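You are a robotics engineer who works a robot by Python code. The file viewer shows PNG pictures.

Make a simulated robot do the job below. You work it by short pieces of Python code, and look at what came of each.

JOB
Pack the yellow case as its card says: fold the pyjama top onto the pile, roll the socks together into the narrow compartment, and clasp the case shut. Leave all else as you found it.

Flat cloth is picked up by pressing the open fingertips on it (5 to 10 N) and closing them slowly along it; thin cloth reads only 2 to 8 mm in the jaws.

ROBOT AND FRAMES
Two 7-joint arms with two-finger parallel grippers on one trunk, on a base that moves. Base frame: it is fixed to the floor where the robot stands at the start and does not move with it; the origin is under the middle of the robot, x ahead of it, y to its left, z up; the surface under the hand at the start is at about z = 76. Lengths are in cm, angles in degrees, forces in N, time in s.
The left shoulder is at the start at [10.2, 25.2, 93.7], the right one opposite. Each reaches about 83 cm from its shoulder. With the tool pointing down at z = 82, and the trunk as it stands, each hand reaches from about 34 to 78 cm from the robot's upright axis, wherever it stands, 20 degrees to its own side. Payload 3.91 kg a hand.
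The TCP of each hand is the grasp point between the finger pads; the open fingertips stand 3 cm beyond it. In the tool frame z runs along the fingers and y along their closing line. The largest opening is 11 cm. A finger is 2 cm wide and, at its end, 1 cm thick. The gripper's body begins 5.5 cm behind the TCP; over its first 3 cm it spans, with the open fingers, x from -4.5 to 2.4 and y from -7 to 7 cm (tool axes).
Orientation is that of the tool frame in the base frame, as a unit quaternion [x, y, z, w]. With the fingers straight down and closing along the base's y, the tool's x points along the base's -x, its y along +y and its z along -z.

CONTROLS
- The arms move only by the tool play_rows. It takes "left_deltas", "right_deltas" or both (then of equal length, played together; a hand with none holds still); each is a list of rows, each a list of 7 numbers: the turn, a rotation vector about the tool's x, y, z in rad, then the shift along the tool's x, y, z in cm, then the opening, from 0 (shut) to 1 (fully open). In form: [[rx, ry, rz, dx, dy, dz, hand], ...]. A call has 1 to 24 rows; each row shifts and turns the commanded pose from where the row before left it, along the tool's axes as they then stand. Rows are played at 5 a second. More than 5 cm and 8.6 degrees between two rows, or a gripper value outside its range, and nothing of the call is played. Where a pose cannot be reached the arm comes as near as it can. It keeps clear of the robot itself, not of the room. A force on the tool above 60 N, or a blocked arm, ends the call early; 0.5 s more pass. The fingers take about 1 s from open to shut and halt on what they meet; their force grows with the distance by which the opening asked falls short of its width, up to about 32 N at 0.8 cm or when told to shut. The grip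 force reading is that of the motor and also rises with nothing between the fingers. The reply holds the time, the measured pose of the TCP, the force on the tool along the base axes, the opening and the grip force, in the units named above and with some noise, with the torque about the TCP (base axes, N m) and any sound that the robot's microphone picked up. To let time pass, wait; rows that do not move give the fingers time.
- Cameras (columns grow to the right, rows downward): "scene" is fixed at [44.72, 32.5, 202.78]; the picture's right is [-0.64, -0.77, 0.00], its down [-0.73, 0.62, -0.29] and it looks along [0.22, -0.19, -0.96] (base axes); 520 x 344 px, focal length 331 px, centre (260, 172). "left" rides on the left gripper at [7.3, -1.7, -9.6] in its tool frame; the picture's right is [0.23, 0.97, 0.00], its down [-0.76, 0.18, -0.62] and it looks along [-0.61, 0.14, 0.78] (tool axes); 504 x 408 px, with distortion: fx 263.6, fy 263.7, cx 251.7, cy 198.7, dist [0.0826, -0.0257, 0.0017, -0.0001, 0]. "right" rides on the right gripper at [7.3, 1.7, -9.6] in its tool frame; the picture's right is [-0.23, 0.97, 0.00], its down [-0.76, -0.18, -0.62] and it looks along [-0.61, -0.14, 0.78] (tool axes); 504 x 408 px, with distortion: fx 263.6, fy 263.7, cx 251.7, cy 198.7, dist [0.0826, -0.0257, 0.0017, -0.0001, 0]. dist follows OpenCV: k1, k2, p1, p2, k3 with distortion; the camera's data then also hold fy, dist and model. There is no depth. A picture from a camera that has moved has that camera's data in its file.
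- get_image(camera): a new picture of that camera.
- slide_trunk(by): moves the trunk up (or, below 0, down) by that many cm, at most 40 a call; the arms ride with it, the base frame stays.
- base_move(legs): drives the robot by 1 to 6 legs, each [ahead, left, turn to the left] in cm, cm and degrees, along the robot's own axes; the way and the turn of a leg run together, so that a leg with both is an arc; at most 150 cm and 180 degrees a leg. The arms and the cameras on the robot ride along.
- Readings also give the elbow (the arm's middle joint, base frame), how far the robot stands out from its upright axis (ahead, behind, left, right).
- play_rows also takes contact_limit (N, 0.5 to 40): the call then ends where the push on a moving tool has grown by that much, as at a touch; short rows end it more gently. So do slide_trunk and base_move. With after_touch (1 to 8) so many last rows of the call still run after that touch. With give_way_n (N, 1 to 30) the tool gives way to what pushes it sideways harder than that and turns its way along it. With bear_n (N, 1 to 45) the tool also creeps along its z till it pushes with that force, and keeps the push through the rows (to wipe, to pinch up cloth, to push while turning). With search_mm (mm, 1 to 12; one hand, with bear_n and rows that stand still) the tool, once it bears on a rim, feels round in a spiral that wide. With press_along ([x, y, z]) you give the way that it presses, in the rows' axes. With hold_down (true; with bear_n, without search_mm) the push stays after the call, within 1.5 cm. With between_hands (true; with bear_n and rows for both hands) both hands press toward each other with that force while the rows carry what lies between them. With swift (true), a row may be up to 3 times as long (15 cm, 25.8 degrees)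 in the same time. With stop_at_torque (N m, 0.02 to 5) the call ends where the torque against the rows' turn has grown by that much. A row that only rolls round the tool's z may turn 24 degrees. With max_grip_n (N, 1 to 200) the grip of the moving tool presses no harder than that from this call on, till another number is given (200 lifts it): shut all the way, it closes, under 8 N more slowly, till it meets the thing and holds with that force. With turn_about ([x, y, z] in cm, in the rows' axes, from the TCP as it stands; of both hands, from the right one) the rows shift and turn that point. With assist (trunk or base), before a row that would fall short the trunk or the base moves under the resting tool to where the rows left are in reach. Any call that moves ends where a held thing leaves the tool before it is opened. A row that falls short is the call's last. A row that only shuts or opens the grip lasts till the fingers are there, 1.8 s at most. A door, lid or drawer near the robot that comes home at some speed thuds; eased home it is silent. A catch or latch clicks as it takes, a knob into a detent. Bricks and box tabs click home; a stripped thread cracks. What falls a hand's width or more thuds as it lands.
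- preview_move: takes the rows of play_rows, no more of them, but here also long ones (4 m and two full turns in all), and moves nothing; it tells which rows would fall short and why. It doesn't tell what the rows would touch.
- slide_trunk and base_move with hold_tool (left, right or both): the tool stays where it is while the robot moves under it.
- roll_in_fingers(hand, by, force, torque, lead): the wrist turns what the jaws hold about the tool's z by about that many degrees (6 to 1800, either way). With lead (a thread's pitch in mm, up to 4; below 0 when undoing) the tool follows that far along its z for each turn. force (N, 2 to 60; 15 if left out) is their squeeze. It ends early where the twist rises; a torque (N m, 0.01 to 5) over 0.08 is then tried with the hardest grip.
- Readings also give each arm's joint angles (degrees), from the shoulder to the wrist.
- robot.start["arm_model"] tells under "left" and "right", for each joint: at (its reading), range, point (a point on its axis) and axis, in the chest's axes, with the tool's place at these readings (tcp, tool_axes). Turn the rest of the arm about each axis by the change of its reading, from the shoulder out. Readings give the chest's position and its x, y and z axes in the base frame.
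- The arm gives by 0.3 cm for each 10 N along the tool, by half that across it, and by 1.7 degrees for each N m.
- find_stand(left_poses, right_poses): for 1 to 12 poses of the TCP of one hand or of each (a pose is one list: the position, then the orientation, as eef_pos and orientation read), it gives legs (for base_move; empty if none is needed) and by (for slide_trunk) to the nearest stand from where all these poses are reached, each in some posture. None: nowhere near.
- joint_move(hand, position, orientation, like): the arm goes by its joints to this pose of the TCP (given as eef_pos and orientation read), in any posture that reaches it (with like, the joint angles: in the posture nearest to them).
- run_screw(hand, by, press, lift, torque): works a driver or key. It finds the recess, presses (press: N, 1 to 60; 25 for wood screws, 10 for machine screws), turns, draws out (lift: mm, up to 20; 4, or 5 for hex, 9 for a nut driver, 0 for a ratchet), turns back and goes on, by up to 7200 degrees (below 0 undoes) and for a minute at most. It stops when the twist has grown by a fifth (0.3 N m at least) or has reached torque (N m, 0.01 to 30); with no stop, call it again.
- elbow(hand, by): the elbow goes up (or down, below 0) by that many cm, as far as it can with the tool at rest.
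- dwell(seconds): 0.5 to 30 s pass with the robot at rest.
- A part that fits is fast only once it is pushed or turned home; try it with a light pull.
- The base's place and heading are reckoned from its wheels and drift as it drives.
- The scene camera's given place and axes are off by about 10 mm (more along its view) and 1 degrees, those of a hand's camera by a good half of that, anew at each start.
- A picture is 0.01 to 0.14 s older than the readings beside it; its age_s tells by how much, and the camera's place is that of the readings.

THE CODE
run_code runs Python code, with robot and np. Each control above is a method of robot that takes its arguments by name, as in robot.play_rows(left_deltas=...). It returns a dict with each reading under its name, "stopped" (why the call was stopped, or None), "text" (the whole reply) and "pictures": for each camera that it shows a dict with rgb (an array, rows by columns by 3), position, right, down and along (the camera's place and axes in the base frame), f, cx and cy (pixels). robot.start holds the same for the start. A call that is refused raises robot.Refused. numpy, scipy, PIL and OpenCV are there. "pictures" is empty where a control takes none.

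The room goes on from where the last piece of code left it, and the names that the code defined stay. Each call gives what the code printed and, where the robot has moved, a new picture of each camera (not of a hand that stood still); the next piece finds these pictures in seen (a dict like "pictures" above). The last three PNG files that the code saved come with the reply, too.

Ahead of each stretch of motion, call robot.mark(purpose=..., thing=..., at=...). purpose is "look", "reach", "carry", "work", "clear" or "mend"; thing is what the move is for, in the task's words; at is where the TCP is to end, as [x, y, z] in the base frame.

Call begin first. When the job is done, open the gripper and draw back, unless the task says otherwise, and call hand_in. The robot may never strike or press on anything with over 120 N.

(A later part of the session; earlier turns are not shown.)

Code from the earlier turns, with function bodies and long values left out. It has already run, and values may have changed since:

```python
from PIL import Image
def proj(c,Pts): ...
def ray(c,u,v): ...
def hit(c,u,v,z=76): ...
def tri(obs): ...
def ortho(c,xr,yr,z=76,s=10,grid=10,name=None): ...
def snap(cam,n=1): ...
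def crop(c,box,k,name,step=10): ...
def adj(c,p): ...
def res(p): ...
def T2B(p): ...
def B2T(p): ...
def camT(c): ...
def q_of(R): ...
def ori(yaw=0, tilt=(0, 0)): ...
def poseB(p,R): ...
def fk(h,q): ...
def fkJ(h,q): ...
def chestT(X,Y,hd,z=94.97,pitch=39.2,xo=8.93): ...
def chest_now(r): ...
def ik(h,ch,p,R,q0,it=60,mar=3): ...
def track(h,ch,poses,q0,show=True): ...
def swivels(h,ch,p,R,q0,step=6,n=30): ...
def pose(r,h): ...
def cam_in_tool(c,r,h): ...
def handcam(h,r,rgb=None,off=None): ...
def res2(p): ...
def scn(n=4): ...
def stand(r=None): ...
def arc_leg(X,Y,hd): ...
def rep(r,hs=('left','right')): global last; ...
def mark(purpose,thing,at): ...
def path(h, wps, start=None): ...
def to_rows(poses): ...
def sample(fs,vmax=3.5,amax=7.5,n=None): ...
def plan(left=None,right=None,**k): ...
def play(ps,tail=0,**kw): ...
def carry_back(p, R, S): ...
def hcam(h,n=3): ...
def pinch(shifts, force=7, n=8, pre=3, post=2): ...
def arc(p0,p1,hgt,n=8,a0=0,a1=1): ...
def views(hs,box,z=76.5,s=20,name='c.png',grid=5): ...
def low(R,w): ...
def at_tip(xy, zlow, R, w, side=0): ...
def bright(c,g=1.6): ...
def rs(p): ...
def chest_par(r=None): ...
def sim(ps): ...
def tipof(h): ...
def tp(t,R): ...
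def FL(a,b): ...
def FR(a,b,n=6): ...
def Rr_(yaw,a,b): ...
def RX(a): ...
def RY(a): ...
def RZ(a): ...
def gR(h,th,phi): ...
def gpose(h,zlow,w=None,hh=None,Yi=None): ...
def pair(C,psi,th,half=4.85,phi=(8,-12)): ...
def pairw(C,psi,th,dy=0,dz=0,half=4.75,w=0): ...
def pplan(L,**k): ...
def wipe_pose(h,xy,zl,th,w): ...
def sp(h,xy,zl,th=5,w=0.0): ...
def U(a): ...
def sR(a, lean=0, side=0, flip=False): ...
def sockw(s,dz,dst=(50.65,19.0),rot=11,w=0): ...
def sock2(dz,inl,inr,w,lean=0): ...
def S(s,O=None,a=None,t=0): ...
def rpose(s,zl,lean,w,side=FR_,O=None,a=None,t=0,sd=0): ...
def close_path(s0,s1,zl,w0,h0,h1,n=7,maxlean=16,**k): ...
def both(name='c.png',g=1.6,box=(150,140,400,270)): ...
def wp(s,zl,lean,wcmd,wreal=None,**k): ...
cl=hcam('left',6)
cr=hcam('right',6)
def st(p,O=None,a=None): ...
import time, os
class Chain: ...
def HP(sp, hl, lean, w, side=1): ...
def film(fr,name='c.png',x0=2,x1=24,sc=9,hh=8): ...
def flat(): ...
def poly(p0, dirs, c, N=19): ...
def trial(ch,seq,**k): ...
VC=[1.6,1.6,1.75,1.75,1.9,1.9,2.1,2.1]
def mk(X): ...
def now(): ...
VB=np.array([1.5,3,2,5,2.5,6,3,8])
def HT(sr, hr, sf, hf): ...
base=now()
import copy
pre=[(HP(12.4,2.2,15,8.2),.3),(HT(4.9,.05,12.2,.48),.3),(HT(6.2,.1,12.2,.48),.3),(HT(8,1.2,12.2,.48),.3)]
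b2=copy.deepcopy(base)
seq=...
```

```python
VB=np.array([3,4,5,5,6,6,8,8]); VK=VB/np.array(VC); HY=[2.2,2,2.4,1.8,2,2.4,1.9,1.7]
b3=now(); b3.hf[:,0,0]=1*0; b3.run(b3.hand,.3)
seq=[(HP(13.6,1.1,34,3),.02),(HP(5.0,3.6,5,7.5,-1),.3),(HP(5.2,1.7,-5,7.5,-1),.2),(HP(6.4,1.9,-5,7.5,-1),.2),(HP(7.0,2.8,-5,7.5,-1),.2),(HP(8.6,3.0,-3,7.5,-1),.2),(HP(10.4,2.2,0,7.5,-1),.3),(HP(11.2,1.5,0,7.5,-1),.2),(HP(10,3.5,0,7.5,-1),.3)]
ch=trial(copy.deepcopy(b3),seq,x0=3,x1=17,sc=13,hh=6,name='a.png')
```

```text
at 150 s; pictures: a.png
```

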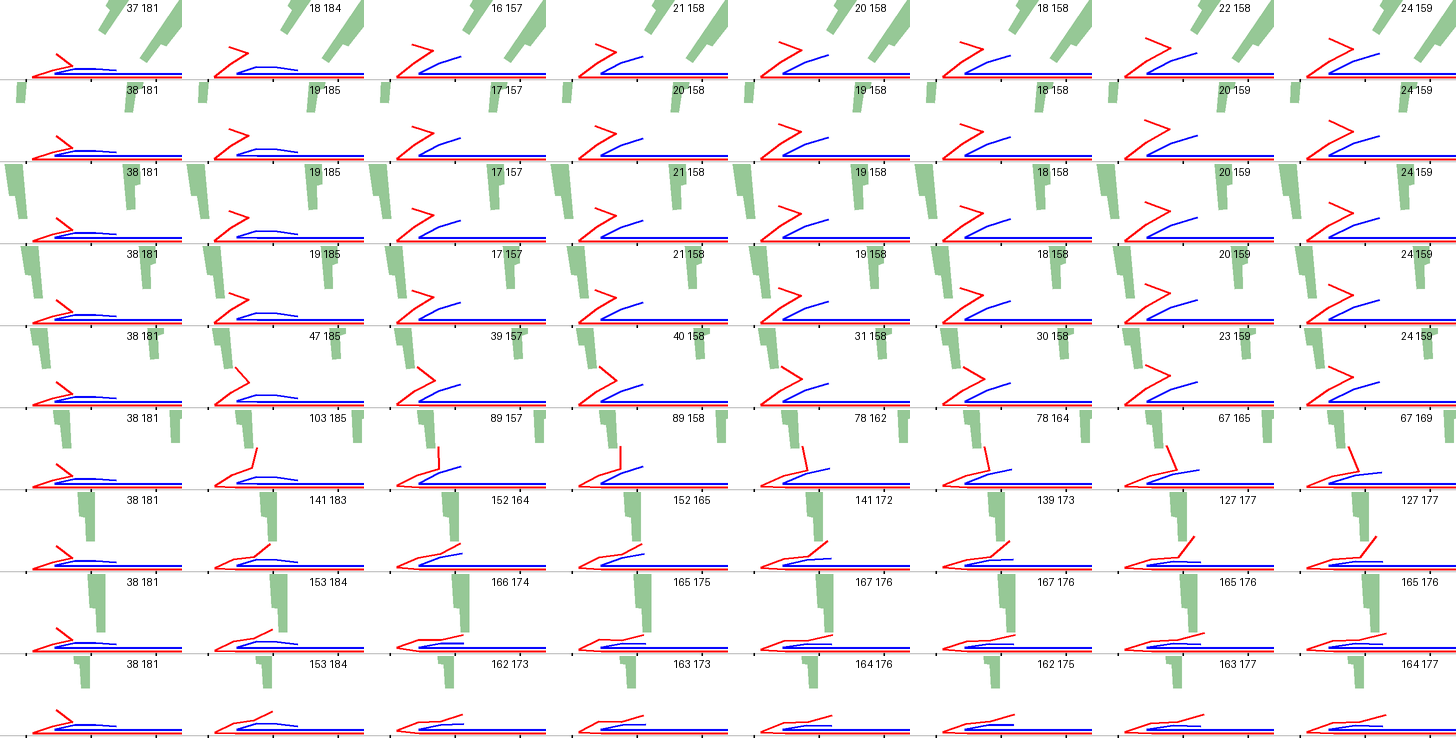

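```python
def RP(sp,hl,lean,w,side=1,wc=None,**k):
    # real pose; side 1: front finger's pad edge over sp, -1: rear finger's; hl: lowest corner over the table
    p,R,_=rpose(sp,76.2+hl,lean,w,-side,**k); return (p,R,w if wc is None else wc)
t_=-.6
W=[RP(8.5,2.0,18,5.5,-1,t=-.3),RP(5.0,3.0,3,7.6,-1,t=t_),RP(5.0,1.5,-4,7.6,-1,t=t_)]
mark('reach','kinked toe of the lower sock',W[-1][0])
ps=plan(left=W,vmax=2.2,amax=7); assert sim(ps)
for p,R,w in ps['left']: print(st(p+R.apply([0,w/2,3])),st(p+R.apply([0,-w/2,3])))
```

```text
left 6 rows; max err 0.00 min elbow Y 34.8 min elbow z 94.8 end q [122.   9. -94. 110. -96.  90.  56.] elbow [ 50.  35. 102.]
every row is in reach 
[11.14  0.11  3.23] [13.63  0.12  1.55]
[10.22 -0.06  3.69] [13.75 -0.06  1.84]
[ 9.12 -0.22  3.93] [13.76 -0.22  2.12]
[ 7.79 -0.38  3.91] [13.51 -0.38  2.38]
[ 6.   -0.54  3.73] [12.73 -0.54  2.71]
[ 4.97 -0.6   3.37] [12.56 -0.6   3.07]
[ 5.   -0.6   1.56] [12.58 -0.6   2.09]
at 150 s; pictures: scene
```

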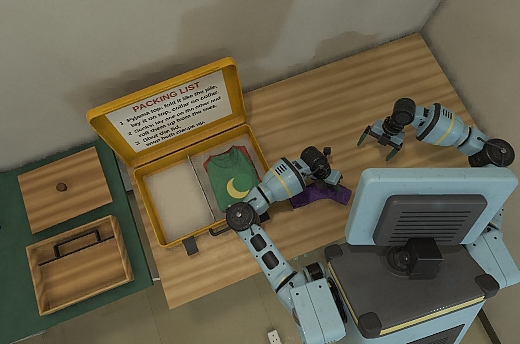

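```python
ps=plan(left=W,vmax=2.0,amax=6); play(ps)
W2=[RP(6.5,1.6,-4,7.6,-1,t=t_),RP(7.3,2.3,-4,7.6,-1,t=t_),RP(8.7,2.6,-3,7.6,-1,t=t_),RP(10.2,2.1,-2,7.6,-1,t=t_),RP(11.0,1.7,-2,7.6,-1,t=t_),RP(10.6,3.2,0,7.6,-1,t=t_),RP(7.5,3.6,2,7.6,-1,t=t_)]
mark('work','socks: stroke the lower toe forward',W2[4][0])
ps=plan(left=W2,vmax=1.1); assert sim(ps); r=play(ps)
def zoom(bl=(170,60,400,230),br=(200,185,310,255),name='c.png'):
    global cl,cr
    cl=hcam('left',5); cr=hcam('right',5); ka=int(1000/(bl[2]-bl[0])); kb=int(1000/(br[2]-br[0]))
    a=crop(bright(cl,1.9),bl,ka,None,20); b=crop(bright(cr,1.8),br,kb,None,10)
    im=Image.new('RGB',(a.size[0]+b.size[0],max(a.size[1],b.size[1])));im.paste(a,(0,0));im.paste(b,(a.size[0],0));im.save(name)
zoom()
```

```text
t 151.5 stopped None stand [ 6.1 11.4 -5.1] chest z 104.51
  left [44.54  5.54 81.01] z [ 0.05  0.04 -1.  ] y [-0.78 -0.63 -0.06] F [0.2 0.6 0.1] w 7.62 g 0.2 elb [ 50.  35. 102.] q [122, 9, -94, 111, -95, 90, 56]
  > left joints allow a turn about the tool's z of: [220.0, -120.0]
left 11 rows; max err 0.04 min elbow Y 34.9 min elbow z 102.0 end q [122.  15. -91. 110. -91.  88.  49.] elbow [ 50.  38. 102.]
every row is in reach 
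t 154.0 stopped None stand [ 6.1 11.4 -5.1] chest z 104.51
  left [46.78  7.14 83.06] z [-0.03 -0.02 -1.  ] y [-0.78 -0.63  0.03] F [0.3 0.7 0.3] w 7.62 g 0.1 elb [ 50.  38. 102.] q [122, 15, -90, 110, -91, 88, 49]
  > left joints allow a turn about the tool's z of: [220.0, -120.0]
at 154 s; pictures: scene, left, c.png
```

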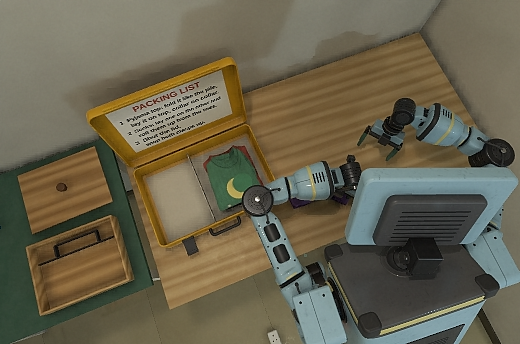

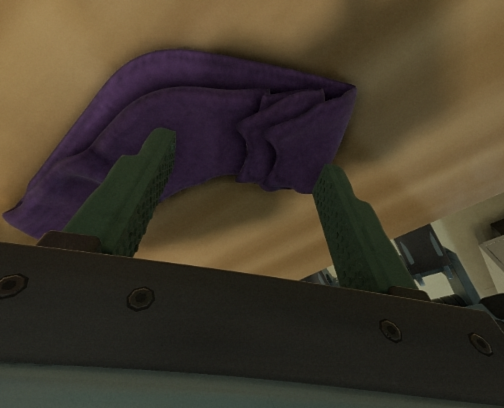

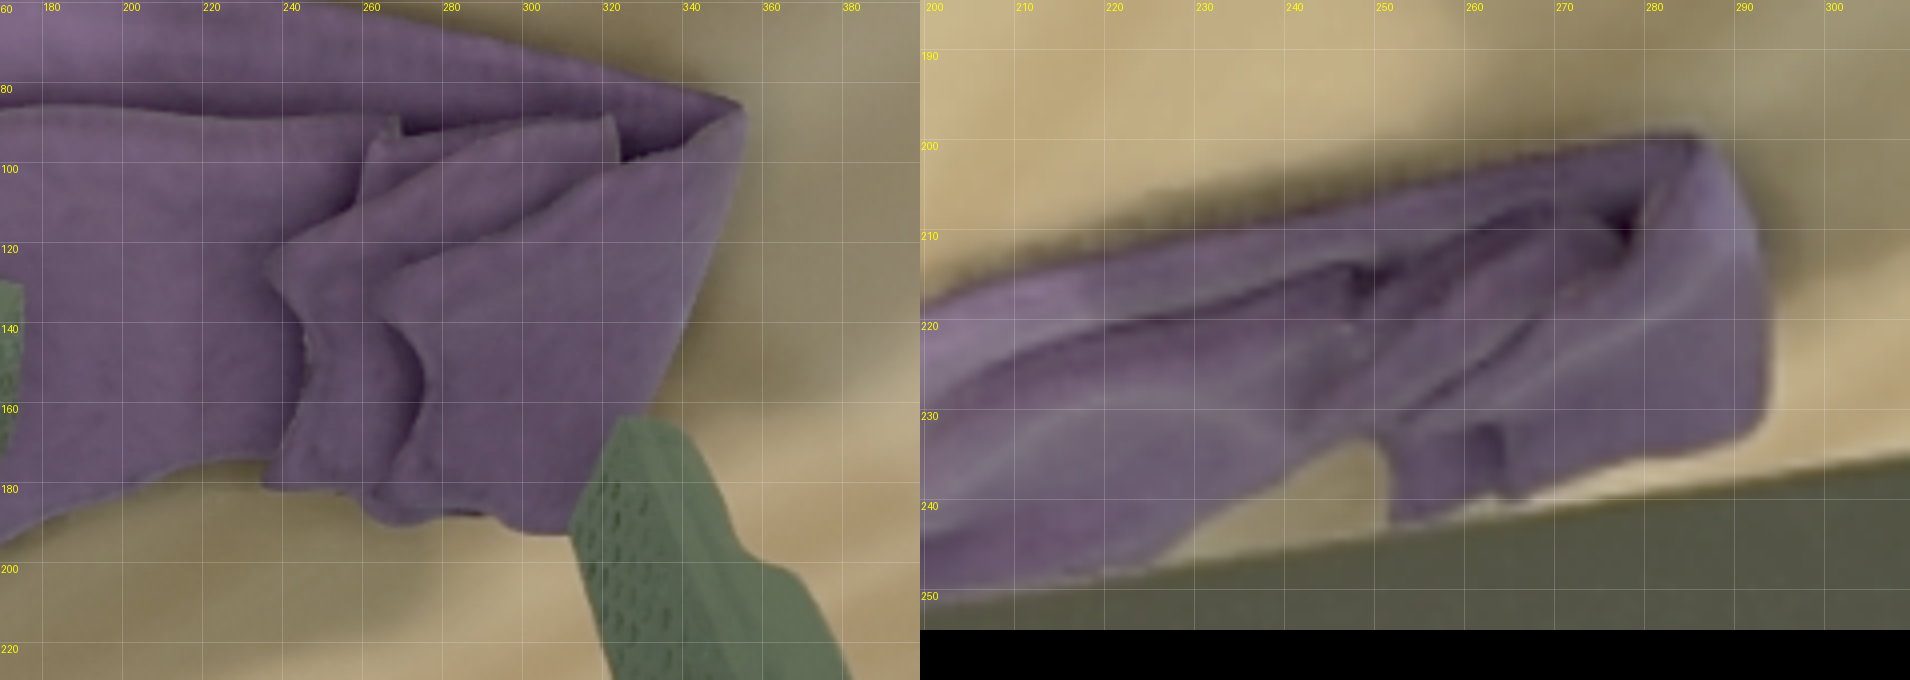

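```python
for n_,l_,r_ in [('lower fold corner',(355,85),(286,200)),('upper horn near',(236,125),(242,233)),('upper horn far',(235,180),(252,243)),('lower horn near',(263,132),(252,232)),('lower horn far',(263,183),(265,241)),('upper fold',(322,89),(271,208)),('upper ridge',(268,89),(247,214))]:
    p,e=tri([(cl,*l_),(cr,*r_)]); print(n_,p.round(1),st(p),np.round(e,2))
views(['left'],((36,58),(-4,30)),76.6,36,'b.png')
b=crop(bright(cl,2.2),(0,30,380,260),4,None,0); b.save('a.png')
```

```text
lower fold corner [44.8  0.5 76.2] [5.62 3.4  0.03] [0.29 0.29]
upper horn near [47.9  6.7 78.3] [11.93  0.52  2.08] [0.31 0.31]
upper horn far [45.3  9.  78.5] [11.37 -2.9   2.3 ] [0.26 0.26]
lower horn near [46.8  5.8 78.4] [10.51  0.53  2.19] [0.2 0.2]
lower horn far [44.   7.8 78.5] [ 9.56 -2.79  2.31] [0.31 0.31]
upper fold [46.   2.1 76.7] [7.55 2.92 0.5 ] [0.28 0.28]
upper ridge [48.   4.5 76.7] [10.59  2.31  0.49] [0.19 0.19]
at 154 s; pictures: b.png, a.png
```

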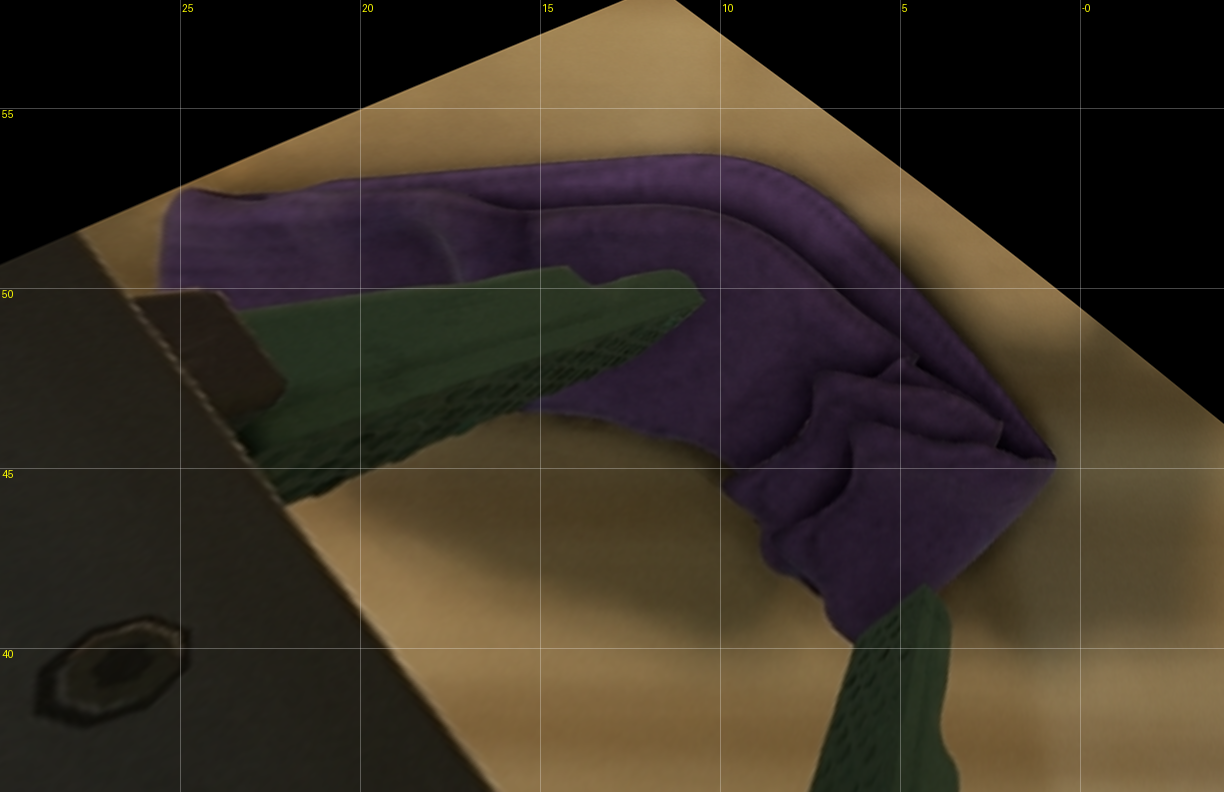

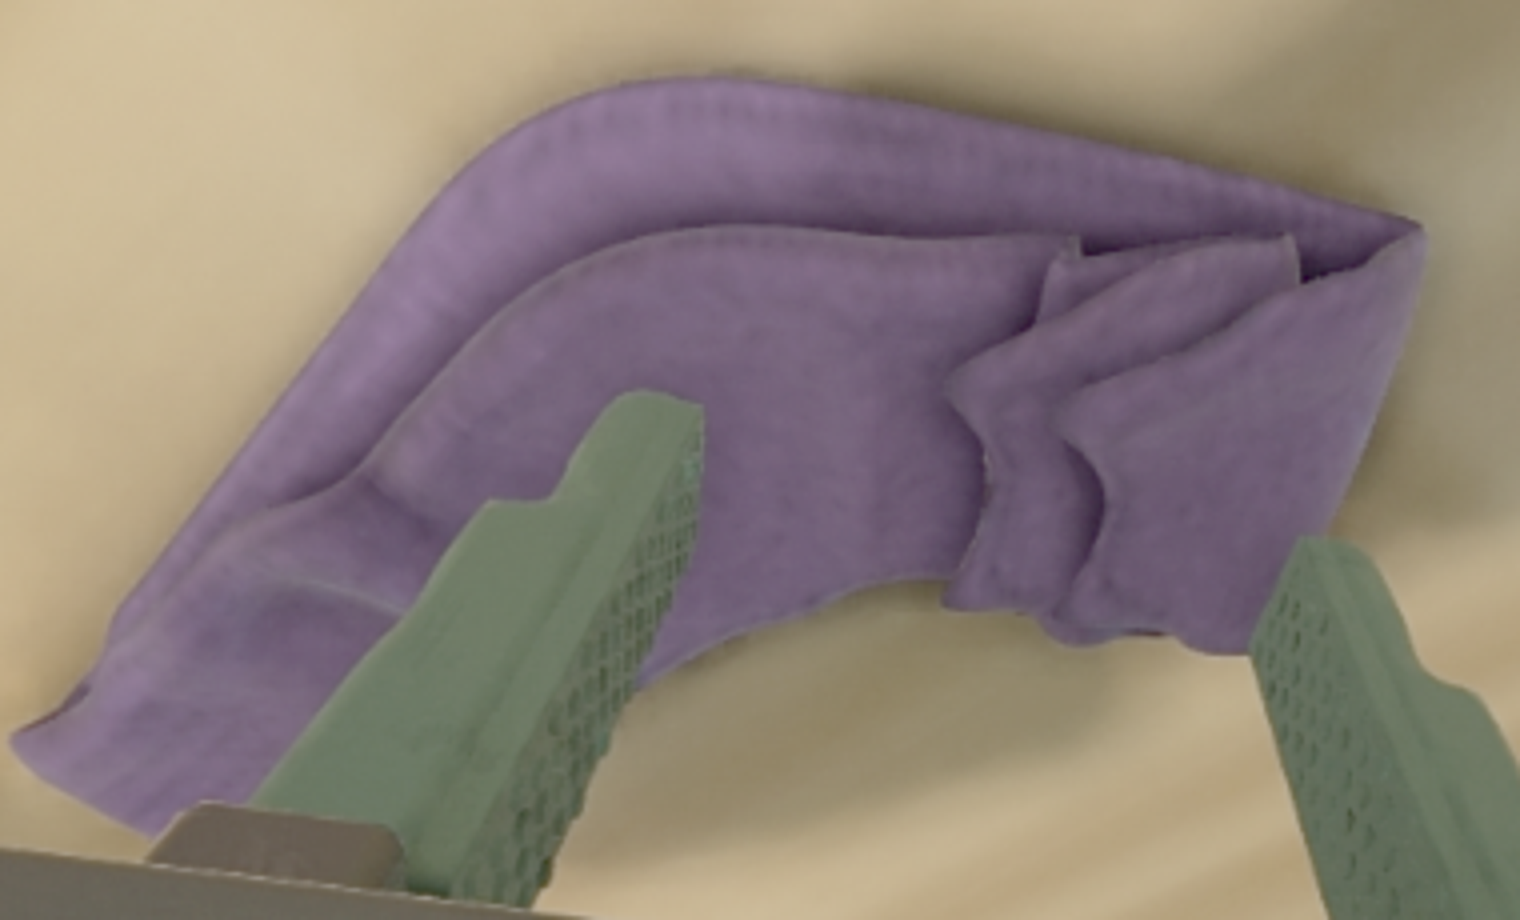

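```python
open('chain2.py','w').write('''
import numpy as np
def fingers(hd):
    a=np.radians(hd[:,2]); up=1j*np.exp(-1j*a); fw=np.exp(-1j*a); m=hd[:,0]+1j*hd[:,1]
    oy=np.array([.1,.1,.75,.85,1.3,1.7]); oz=np.array([8,.1,.1,1.9,2,8])
    return np.concatenate([m[:,None]+sg*(hd[:,3:4]/2+oy)*fw[:,None]+oz*up[:,None] for sg in(1,-1)],1)
def simulate(z0,par,traj,Ts,dt=2.5e-4,keep=False,rest=None):
    # z0 [B,2N] complex; par: c,B/w,hy,mcc,mt ; traj [B,K+1,4]
    z=z0.copy(); v=np.zeros_like(z); B,n=z.shape; N=n//2; c,Bw,hy,mcc,mt=par.T; r=.13; K=1200.**2; Dn=500.; g=981
    sg=[(i,i+1) for i in range(N-1)]+[(N+i,N+i+1) for i in range(N-1)]; ns=len(sg)
    for f in range(2): sg+=[(n+6*f+i,n+6*f+i+1) for i in range(5)]
    sg=np.array(sg); M=n+12; I=np.arange(M)[:,None]; a,b=sg[:,0][None],sg[:,1][None]; ok=(I!=a)&(I!=b)&~((I>=n)&(a>=n))
    ht=np.zeros((B,M,len(sg))); hg=np.zeros((B,n)); out=[]; Fp=np.zeros(B); Fm=np.zeros(B); w=traj[:,0,3].copy(); fp=fingers(traj[:,0])
    e=np.diff(z.reshape(B,2,N),axis=2); th=np.angle(e[...,1:]/e[...,:-1]); hf=-np.clip(th/np.maximum(hy,.01)[:,None,None],-1,1)*.8
    kq=(Bw*g/c**2)[:,None,None]; cc=c[:,None,None]; hyy=hy[:,None,None]
    for k,T in enumerate(Ts):
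        m=int(T/dt)
        for it in range(m):
            hd=traj[:,k]+(traj[:,k+1]-traj[:,k])*((it+1)/m)
            w=np.where(Fp>250*g,np.maximum(hd[:,3],w+3*dt),np.where(Fp>170*g,np.maximum(hd[:,3],w),np.maximum(hd[:,3],w-15*dt))); hd[:,3]=w
            f2=fingers(hd); fv=(f2-fp)/dt; fp=f2
            Z=np.concatenate([z,fp],1); W=np.concatenate([v,fv],1)
            if it%40==0:
                Zs=Z.astype(np.complex64); A=Zs[:,sg[:,0]][:,None]; E=Zs[:,sg[:,1]][:,None]-A; D=Zs[:,:,None]-A
                t=np.clip((D*(1/E)).real,0,1); near=(abs(D-t*E)<.55)&ok
                ht*=near; bi,ni,si=np.nonzero(near); i0=bi*M+ni; ia=bi*M+sg[si,0]; ib=bi*M+sg[si,1]; idx=np.r_[i0,ia,ib]
                fin=(ni>=n)|(si>=ns); pf=(si==ns)|(ni==n+1); pr=(si==ns+5)|(ni==n+7)
                mu=np.where(fin,np.where(pf|pr|(si==ns+1)|(si==ns+6),1.2,.8),mcc[bi]); rr=np.where(fin,r+.1,2*r); hi=i0*len(sg)+si; H=ht.ravel()
            zz=Z.ravel(); u=W.ravel(); e=zz[ib]-zz[ia]; d=zz[i0]-zz[ia]; t=np.clip((d/e).real,0,1); d=d-t*e; L=abs(d)+1e-9; nn=d/L; pen=rr-L
            vr=(u[i0]-(1-t)*u[ia]-t*u[ib])*nn.conj(); fn=np.maximum(K*pen-Dn*vr.real*np.clip(pen*2000,0,1),0)
            lim=mu*fn; h=np.minimum(np.maximum(H[hi]+vr.imag*dt,-lim/(K*.4)),lim/(K*.4)); H[hi]=h; ft=np.minimum(np.maximum(-K*.4*h-200*vr.imag,-lim),lim)
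            f=(fn+1j*ft)*nn; ff=np.concatenate([f,(t-1)*f,-t*f])
            F=(np.bincount(idx,ff.real,B*M)+1j*np.bincount(idx,ff.imag,B*M)).reshape(B,M)
            if it%4==0:
                fw=np.exp(1j*np.radians(hd[:,2])); a1=F[:,n:n+6].sum(1); a2=F[:,n+6:].sum(1)
                Fp=np.minimum((a1*fw).real,-(a2*fw).real); Fm=np.maximum(Fm,(a1+a2).imag/g)
            F=F[:,:n]; Zc=z.reshape(B,2,N); G=np.zeros((B,2,N),complex)
            e=Zc[...,1:]-Zc[...,:-1]; L=abs(e); nn=e/L; Wc=v.reshape(B,2,N); dv=(Wc[...,1:]-Wc[...,:-1])*nn.conj(); fs=(1500.**2*(L-cc)+400*dv.real)*nn
            th=np.angle(nn[...,1:]*nn[...,:-1].conj()); om=dv.imag/L; dth=om[...,1:]-om[...,:-1]; hf=np.clip(hf+dth*(dt*12),-1,1); tq=kq*(th+.012*dth+hyy*hf)
            q=np.zeros((B,2,N-1)); q[...,:-1]-=tq; q[...,1:]+=tq; fs=fs+1j*nn*q/L; G[...,:-1]+=fs; G[...,1:]-=fs
            F=F+G.reshape(B,n)-1j*g-12*v
            pen=r-z.imag; fn=np.maximum(K*pen-Dn*v.imag*np.clip(pen*2000,0,1),0); lim=mt[:,None]*fn
            hg=np.minimum(np.maximum(hg+v.real*dt,-lim/(K*.4)),lim/(K*.4)); F=F+np.minimum(np.maximum(-K*.4*hg-200*v.real,-lim),lim)+1j*fn
            v=v+F*dt; z=z+v*dt
        if keep: out.append((z.copy(),fp.copy()))
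    return (out if keep else z),Fm
def angles(z):
    B,n=z.shape; e=np.diff(z.reshape(B,2,n//2),axis=2); return np.degrees(np.angle(e[...,1:]/e[...,:-1]))
def job(a): return simulate(*a)
''')
import importlib,sys
sys.path.insert(0,os.getcwd()); import chain2; importlib.reload(chain2)
def resamp(pts,c,n):
    pts=np.array([complex(*p) for p in pts]); d=np.concatenate([np.linspace(a,b,400,endpoint=False) for a,b in zip(pts[:-1],pts[1:])]); out=[d[0]]; i=0
    while len(out)<n:
        while abs(d[i]-out[-1])<c: i+=1
        out.append(out[-1]+(d[i]-out[-1])/abs(d[i]-out[-1])*c)
    return out
def state2(c,N=18):
    nl=int(round(5.2/c)); nu=max(2,int(round(4.5/c)))
    lo=resamp([(5.4,.13),(7.2,1.0),(12,3.2)],c,nl+1)[::-1]; lo+=resamp([(5.4,.13),(70,.13)],c,N-nl)[1:]
    up=resamp([(7.3,.39),(13,2.8)],c,nu+1)[::-1]; up+=resamp([(7.3,.39),(9.4 if c<1.5 else 8.6,.45),(10.3,1.25),(12,.39),(70,.39)],c,N-nu)[1:]
    return lo+up
PAR=np.array([[1.3,3,1.0,.5,.8],[1.3,6,1.8,.8,.6],[1.3,10,1.4,.6,.9],[1.7,3,.6,.8,.8],[1.7,7,1.6,.4,.6],[1.7,12,1.8,.9,.9],[2.5,5,.5,.6,.6],[2.5,12,1.3,.8,1.]])
Z0=np.array([state2(c) for c in PAR[:,0]])
def show(Z,wps,Ts,par=None,**k):
    par=PAR if par is None else par
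    o,Fm=chain2.simulate(Z,par,np.repeat(np.array(wps,float)[None],len(Z),0),Ts,keep=True)
    xy=lambda z:np.stack([z.real,z.imag],-1)
    film([(xy(z),xy(f),chain2.angles(z).sum(-1)) for z,f in o],**k); print(Fm.round(0)); return o[-1][0]
t0=time.time()
wps=[HT(5,3.4,12.5,3.4),HT(5,3.4,12.5,3.4),HT(4.9,.05,12.4,.5),HT(6.2,.1,12.4,.5),HT(8,1.2,12.4,.5),HT(9.8,1.7,12.4,.5),HP(12.4,.6,25,1.2),HP(13.5,2.0,48,1.2),HP(15.2,1.0,48,1.2),HT(14.2,2.0,18.5,.8),HT(15.6,1.6,20,1),HT(15.6,4.5,21,3)]
show(Z0,wps,[.3]*11,x0=4,x1=20,sc=11,hh=6); print(time.time()-t0)
```

```text
[111. 199. 147. 552.  86. 161. 462. 255.]
2.032524585723877
at 154 s; pictures: c.png
```

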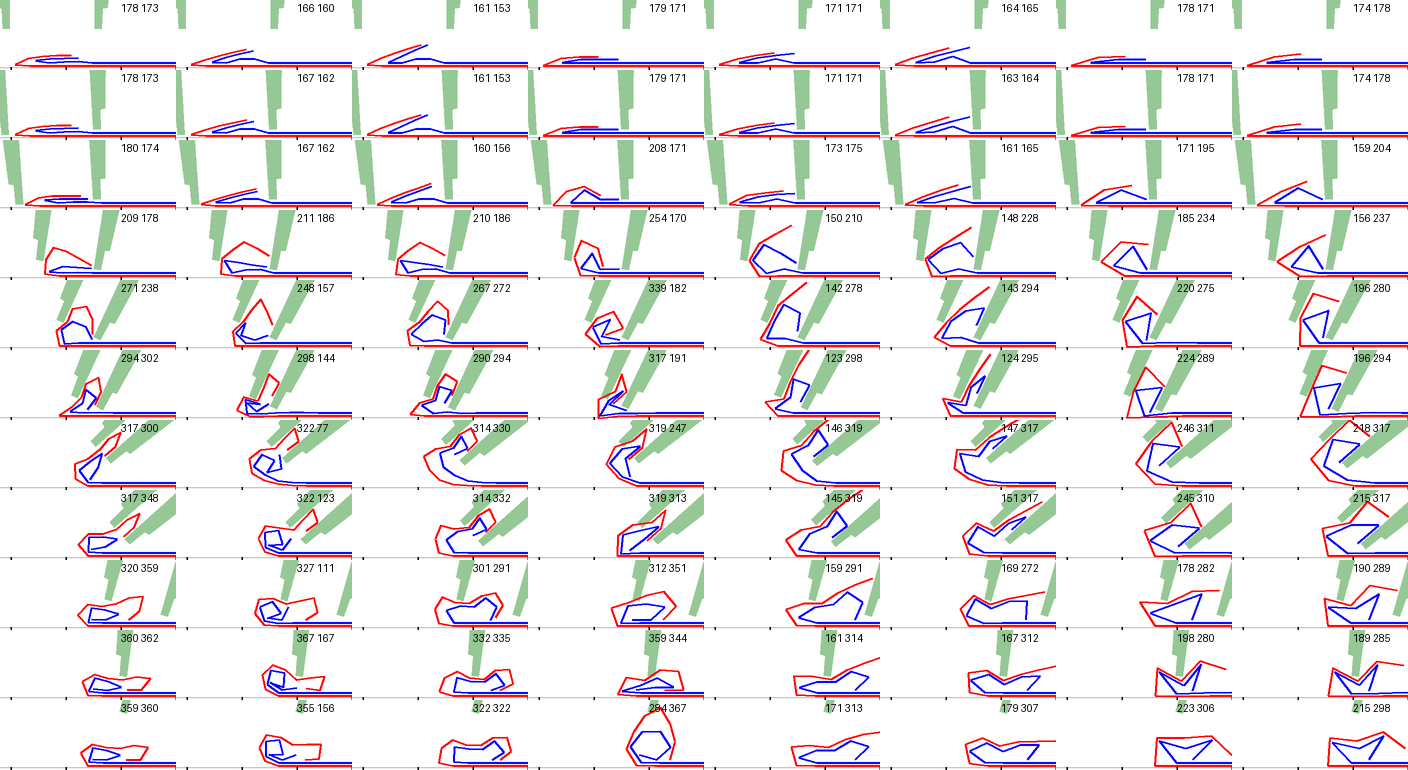

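```python
import multiprocessing as mp
def toHand(P):
    # P[...,4]: sr,hr,sf,hf -> hand
    sr,hr,sf,hf=np.moveaxis(P,-1,0); hr=np.maximum(hr,.03); hf=np.maximum(hf,.45)
    a=np.clip(np.degrees(np.arctan2(hr-hf,np.maximum(sf-sr,.3))),-48,48); w=np.clip(np.hypot(np.maximum(sf-sr,.3),hr-hf),.8,10.8); sa=np.sin(np.radians(a))
    hm=(hr+hf)/2; hm=np.maximum(hm,np.maximum(.03-w/2*sa,.45+w/2*sa))
    return np.stack([(sr+sf)/2,hm+.85*abs(sa),a,w],-1)
def score(z,par,target,used):
    an=chain2.angles(z); tot=an.sum(-1); rev=np.maximum(-an-25,0).sum(-1); N=z.shape[1]//2
    s_=np.minimum(tot,target+40)-.6*rev; Zs=z.reshape(len(z),2,N); ln=np.ptp(np.where(Zs.imag>.75,Zs.real,np.nan_to_num(np.nanmean(np.where(Zs.imag>.75,Zs.real,np.nan),axis=(1,2)))[:,None,None]).reshape(len(z),-1),axis=1)
    return .7*s_.min(1)+.3*s_.max(1)-12*np.maximum(ln-used,0)
def cem(mu,sig,Z,par,start,Ts,target,used,gens,pop=24,seed=0):
    rg=np.random.default_rng(seed); nv=len(Z)
    with mp.get_context('fork').Pool(2) as pool:
        for gn in range(gens):
            E=rg.normal(size=(pop//2,)+mu.shape); E[...,2:]=.6*E[...,:2]+.8*E[...,2:]; E[:,1:]=.5*E[:,:-1]+.87*E[:,1:]; P=mu+sig*np.concatenate([E,-E]); P[0]=mu
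            up=P[:,-1:].copy(); up[...,1]+=4; up[...,3]+=4
            off=np.zeros((nv,4)); off[:,0]=rg.uniform(-.4,.4,nv); off[:,1]=rg.uniform(-.02,.12,nv); pr=par.copy(); pr[:,1:]*=rg.uniform(.8,1.2,(nv,4))
            H=np.concatenate([np.repeat(np.array(start,float)[None,None],pop,0),toHand(np.concatenate([P,up,up],1))],1)
            H=(H[:,None]+off[None,:,None]).reshape(pop*nv,-1,4); ZZ=np.tile(Z,(pop,1)); PP=np.tile(pr,(pop,1)); h=len(ZZ)//2
            res=pool.map(chain2.job,[(ZZ[:h],PP[:h],H[:h],Ts),(ZZ[h:],PP[h:],H[h:],Ts)])
            z=np.concatenate([r[0] for r in res]); Fm=np.concatenate([r[1] for r in res])
            sc=np.nan_to_num(score(z,PP,target,used)-.03*np.maximum(Fm-700,0),nan=-100).reshape(pop,nv).mean(1); o=np.argsort(-sc)[:pop//4]; wt=np.log(len(o)+.5)-np.log(np.arange(1,len(o)+1)); wt/=wt.sum()
            new=(P[o]*wt[:,None,None]).sum(0); sig=np.sqrt(.85*sig**2+.15*((P[o]-mu)**2*wt[:,None,None]).sum(0)); mu=new
            print(gn,'mean cand %.0f best %.0f avg %.0f'%(sc[0],sc.max(),sc.mean()),end=' | ')
    return mu,sig
def full(mu,start):
    up=mu[-1:].copy(); up[:,1]+=4; up[:,3]+=4
    return [start]+list(toHand(np.concatenate([mu,up,up])))
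PAR=np.array([[1.3,4,1.2,.5,.8],[1.3,6,1.8,.8,.6],[1.3,10,1.4,.6,.9],[1.7,5,1.0,.8,.8],[1.7,7,1.6,.4,.6],[1.7,12,1.8,.9,.9],[1.5,8,2.0,.6,.6],[2.5,12,1.8,.8,1.]])
Z0=np.array([state2(c) for c in PAR[:,0]])
mu=np.array([[4.8,1.6,12,1.8],[4.9,.05,12,.5],[6.2,.1,12,.5],[8,1.2,12,.5],[9.8,1.7,12.2,.5],[11.3,1.1,12.4,.6],[12.7,2.9,13.5,2.0],[14.4,1.9,15.2,1.0],[14.8,2.0,18.5,.8],[16.2,1.6,20,1]]); sig=np.full(mu.shape,.6); sig[:,[1,3]]=.4
start=HT(6,3.6,13.5,3.6); Ts=[.2,.2,.25,.25,.25,.25,.25,.25,.25,.25,.25,.15]
t0=time.time(); mu,sig=cem(mu,sig,Z0,PAR,start,Ts,360,6,5); print(time.time()-t0)
```

```text
Traceback (most recent call last):
  File "code97", line 35, in <module>
    t0=time.time(); mu,sig=cem(mu,sig,Z0,PAR,start,Ts,360,6,5); print(time.time()-t0)
                           ~~~^^^^^^^^^^^^^^^^^^^^^^^^^^^^^^^^
  File "code97", line 22, in cem
    res=pool.map(chain2.job,[(ZZ[:h],PP[:h],H[:h],Ts),(ZZ[h:],PP[h:],H[h:],Ts)])
_pickle.PicklingError: Can't pickle <function job at 0x7f5d4db32520>: it's not the same object as chain2.job
at 154 s; pictures: none, as the robot has not moved
```

```python
def cem(mu,sig,Z,par,start,Ts,target,used,gens,pop=24,seed=0):
    rg=np.random.default_rng(seed); nv=len(Z)
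    for gn in range(gens):
        E=rg.normal(size=(pop//2,)+mu.shape); E[...,2:]=.6*E[...,:2]+.8*E[...,2:]; E[:,1:]=.5*E[:,:-1]+.87*E[:,1:]; P=mu+sig*np.concatenate([E,-E]); P[0]=mu
        up=P[:,-1:].copy(); up[...,1]+=4; up[...,3]+=4
        off=np.zeros((nv,4)); off[:,0]=rg.uniform(-.4,.4,nv); off[:,1]=rg.uniform(-.02,.12,nv); pr=par.copy(); pr[:,1:]*=rg.uniform(.8,1.2,(nv,4))
        H=np.concatenate([np.repeat(np.array(start,float)[None,None],pop,0),toHand(np.concatenate([P,up,up],1))],1)
        H=(H[:,None]+off[None,:,None]).reshape(pop*nv,-1,4); ZZ=np.tile(Z,(pop,1)); PP=np.tile(pr,(pop,1))
        z,Fm=chain2.simulate(ZZ,PP,H,Ts)
        sc=np.nan_to_num(score(z,PP,target,used)-.03*np.maximum(Fm-700,0),nan=-100).reshape(pop,nv).mean(1); o=np.argsort(-sc)[:pop//4]; wt=np.log(len(o)+.5)-np.log(np.arange(1,len(o)+1)); wt/=wt.sum()
        new=(P[o]*wt[:,None,None]).sum(0); sig=np.sqrt(.85*sig**2+.15*((P[o]-mu)**2*wt[:,None,None]).sum(0)); mu=new
        print(gn,'mean cand %.0f best %.0f avg %.0f'%(sc[0],sc.max(),sc.mean()),end=' | ')
    return mu,sig
t0=time.time(); mu,sig=cem(mu,sig,Z0,PAR,start,Ts,360,6,4); print(time.time()-t0)
```

```text
0 mean cand 249 best 249 avg 180 | 1 mean cand 183 best 259 avg 193 | 2 mean cand 238 best 264 avg 202 | 3 mean cand 239 best 254 avg 215 | 40.037535667419434
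at 154 s; pictures: none, as the robot has not moved
```

```python
t0=time.time(); mu,sig=cem(mu,sig,Z0,PAR,start,Ts,360,6,16,seed=1); print(time.time()-t0); print(mu.round(1))
z2=show(Z0,full(mu,start),Ts,x0=4,x1=20,sc=11,hh=6)
```

```text
0 mean cand 222 best 260 avg 221 | 1 mean cand 163 best 300 avg 231 | 2 mean cand 284 best 284 avg 233 | 3 mean cand 242 best 297 avg 238 | 4 mean cand 211 best 285 avg 239 | 5 mean cand 260 best 265 avg 236 | 6 mean cand 300 best 300 avg 248 | 7 mean cand 279 best 288 avg 246 | 8 mean cand 284 best 299 avg 245 | 9 mean cand 273 best 288 avg 247 | 10 mean cand 270 best 294 avg 251 | 11 mean cand 238 best 287 avg 242 | 12 mean cand 266 best 285 avg 250 | 13 mean cand 290 best 311 avg 271 | 14 mean cand 255 best 285 avg 256 | 15 mean cand 257 best 292 avg 264 | 180.33225989341736
[[ 3.7  1.  10.9  1.4]
 [ 3.7 -0.7 10.8  0. ]
 [ 6.2 -0.5 11.7  0.3]
 [ 7.3 -0.  11.8 -0.2]
 [ 8.3  0.6 11.5  0.2]
 [ 9.4  1.3 11.6  0.9]
 [12.9  3.4 13.6  2.1]
 [15.1  2.3 15.6  0.9]
 [15.   2.5 18.9  1. ]
 [17.4  1.8 22.1  1. ]]
[345. 381. 217. 556. 372. 574. 315. 484.]
at 154 s; pictures: c.png
```

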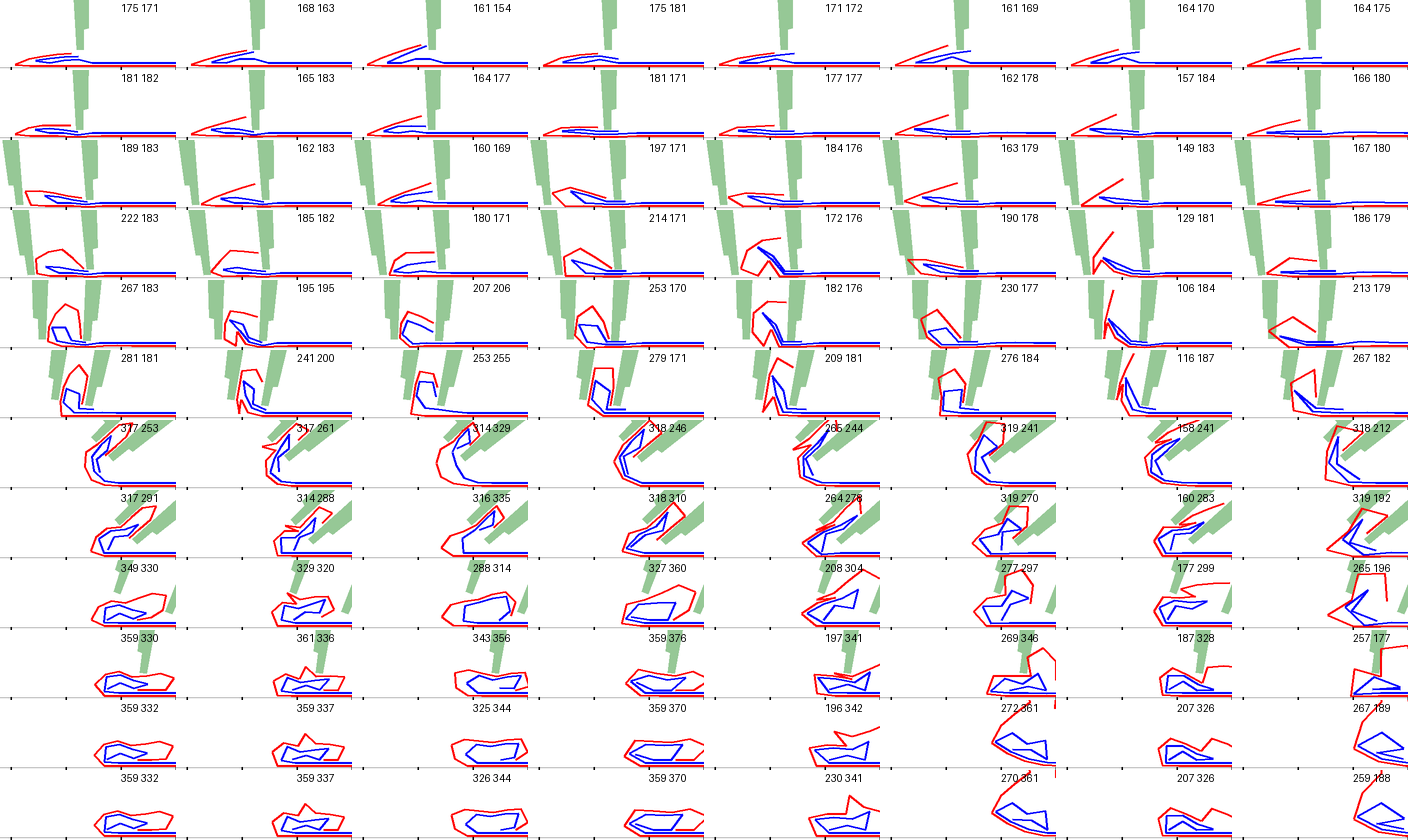

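```python
mu_b=np.array([[3,1.6,8.4,2.2],[3.8,.5,9.0,1.2],[5.2,.1,10.8,1.0],[7,.4,10.8,.95],[8.6,.9,10.9,.9],[10.1,1.2,11,.9],[12.4,3.6,13,2.8],[15.1,2.0,15.6,1.1],[15.,2.5,18.9,1.],[17,1.8,22.1,1.]])
sig_b=np.full(mu_b.shape,.45); sig_b[:,[1,3]]=.3; sig_b[:2]*=.6
Ts=[.2,.2,.25,.25,.25,.25,.3,.25,.25,.25,.25,.15]
z2=show(Z0,full(mu_b,start),Ts,x0=4,x1=20,sc=11,hh=6,name='a.png')
mu_b,sig_b=cem(mu_b,sig_b,Z0,PAR,start,Ts,360,6,14,seed=2); print(mu_b.round(1))
z2=show(Z0,full(mu_b,start),Ts,x0=4,x1=20,sc=11,hh=6)
```

```text
[140.  40. 110.  92.  43. 155.  78.  60.]
0 mean cand 180 best 226 avg 187 | 1 mean cand 202 best 259 avg 198 | 2 mean cand 231 best 270 avg 214 | 3 mean cand 283 best 294 avg 243 | 4 mean cand 285 best 308 avg 250 | 5 mean cand 262 best 291 avg 248 | 6 mean cand 253 best 304 avg 255 | 7 mean cand 278 best 288 avg 246 | 8 mean cand 287 best 300 avg 266 | 9 mean cand 264 best 287 avg 244 | 10 mean cand 262 best 297 avg 250 | 11 mean cand 278 best 281 avg 252 | 12 mean cand 281 best 290 avg 254 | 13 mean cand 284 best 295 avg 246 | [[ 2.2  2.1  8.7  2.5]
 [ 3.1  0.3  9.2  1.2]
 [ 4.8 -0.8 11.7  0.6]
 [ 6.9 -0.8 10.9 -0. ]
 [ 9.   0.3 11.4  0.1]
 [ 9.9  1.5 11.9  1.2]
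 [11.9  4.  13.2  3.9]
 [15.2  2.  15.6  1.3]
 [15.7  1.9 18.9  0.5]
 [18.3  1.2 22.7  0.7]]
[278. 524. 577. 602. 451. 410. 465. 340.]
at 154 s; pictures: a.png, c.png
```

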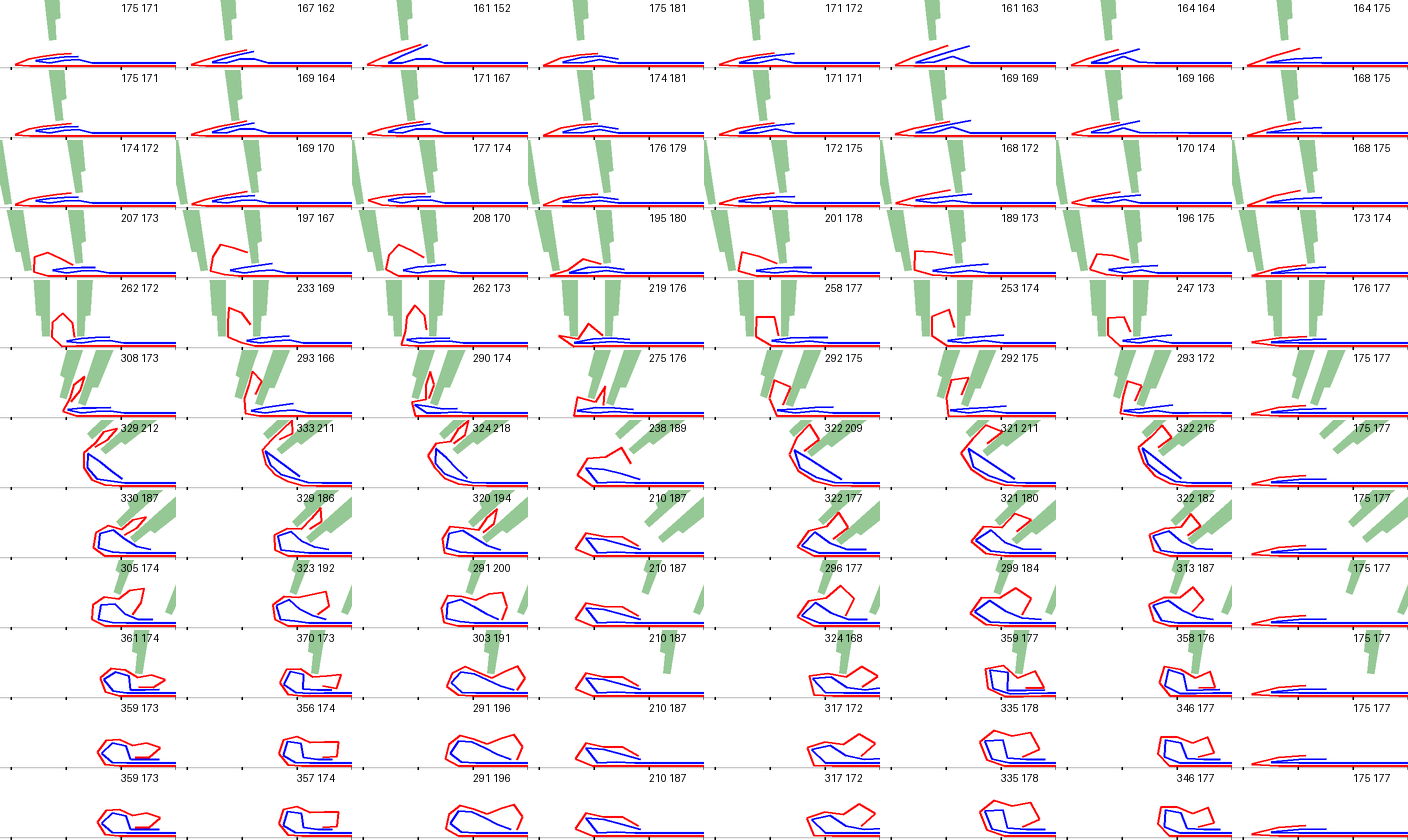

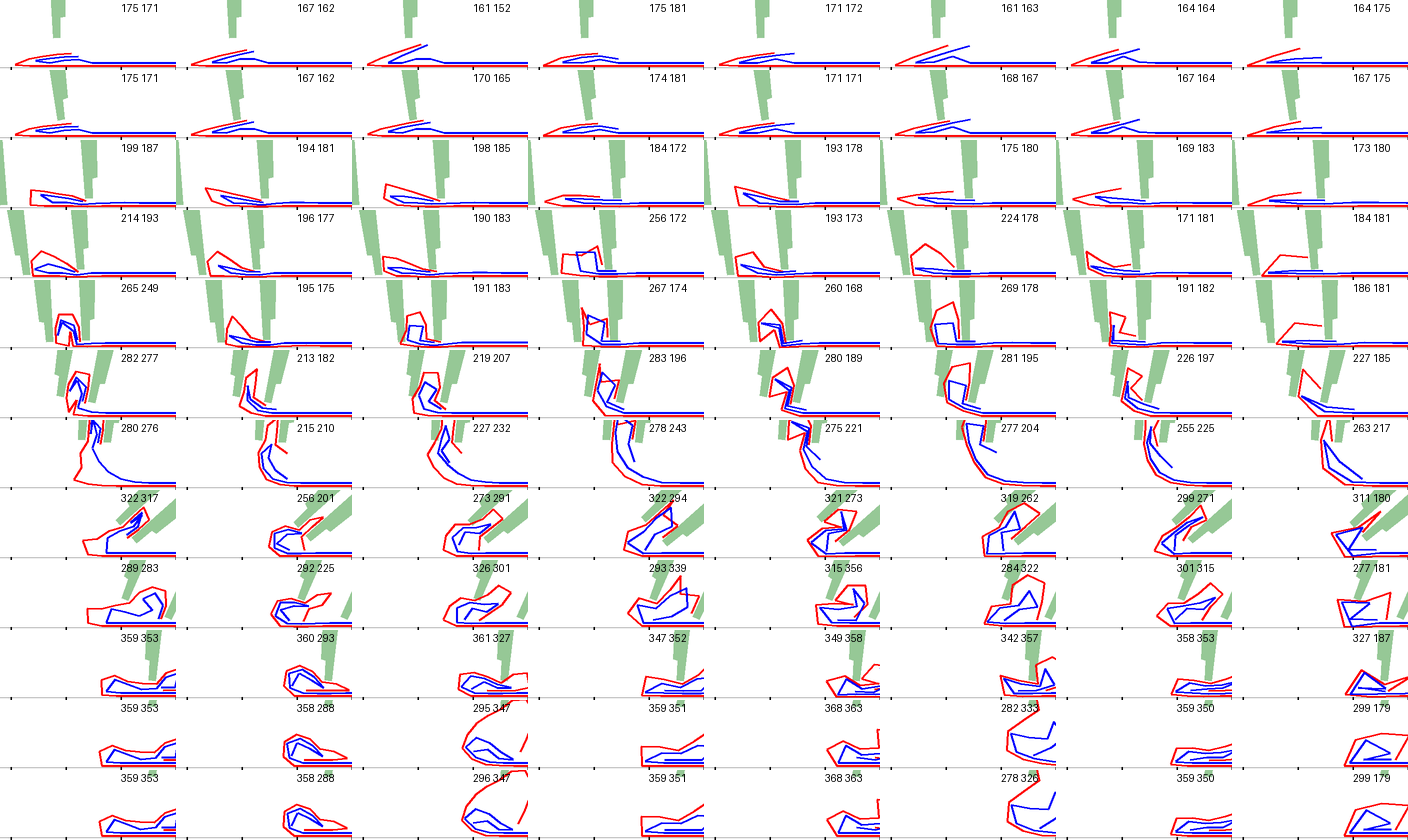

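```python
t_=-.7
W=[RP(9.0,2.9,-2,6.6,1,t=t_),RP(8.9,1.9,-3,6.4,1,t=t_),RP(9.6,1.15,-4,6.4,1,t=t_),RP(10.9,.6,-5,6.4,1,t=t_)]
mark('reach','folded toes of the socks',W[-1][0])
ps=plan(left=W,vmax=1.5); assert sim(ps)
ps=plan(left=W[:1],vmax=2.5); play(ps)
ps=plan(left=W[1:],vmax=.7); r=play(ps,tail=2)
zoom((150,60,400,230))
```

```text
left 7 rows; max err 0.03 min elbow Y 32.8 min elbow z 101.8 end q [122.   7. -96. 111. -97.  90.  58.] elbow [ 50.  34. 102.]
every row is in reach 
t 155.0 stopped None stand [ 6.1 11.4 -5.1] chest z 104.51
  left [42.2   3.75 82.14] z [ 0.03  0.02 -1.  ] y [-0.78 -0.63 -0.03] F [0.3 0.4 0.2] w 6.59 g 0.0 elb [ 50.  33. 102.] q [122, 6, -92, 111, -94, 90, 60]
  > left joints allow a turn about the tool's z of: [230.0, -110.0]
t 156.4 stopped None stand [ 6.1 11.4 -5.1] chest z 104.54
  left [43.64  4.76 80.15] z [ 0.06  0.06 -1.  ] y [-0.77 -0.63 -0.09] F [0.1 0.1 0.4] w 6.3 g 0.1 elb [ 50.  34. 102.] q [122, 6, -96, 110, -96, 89, 58]
  > left joints allow a turn about the tool's z of: [230.0, -120.0]
at 156 s; pictures: scene, left, c.png
```

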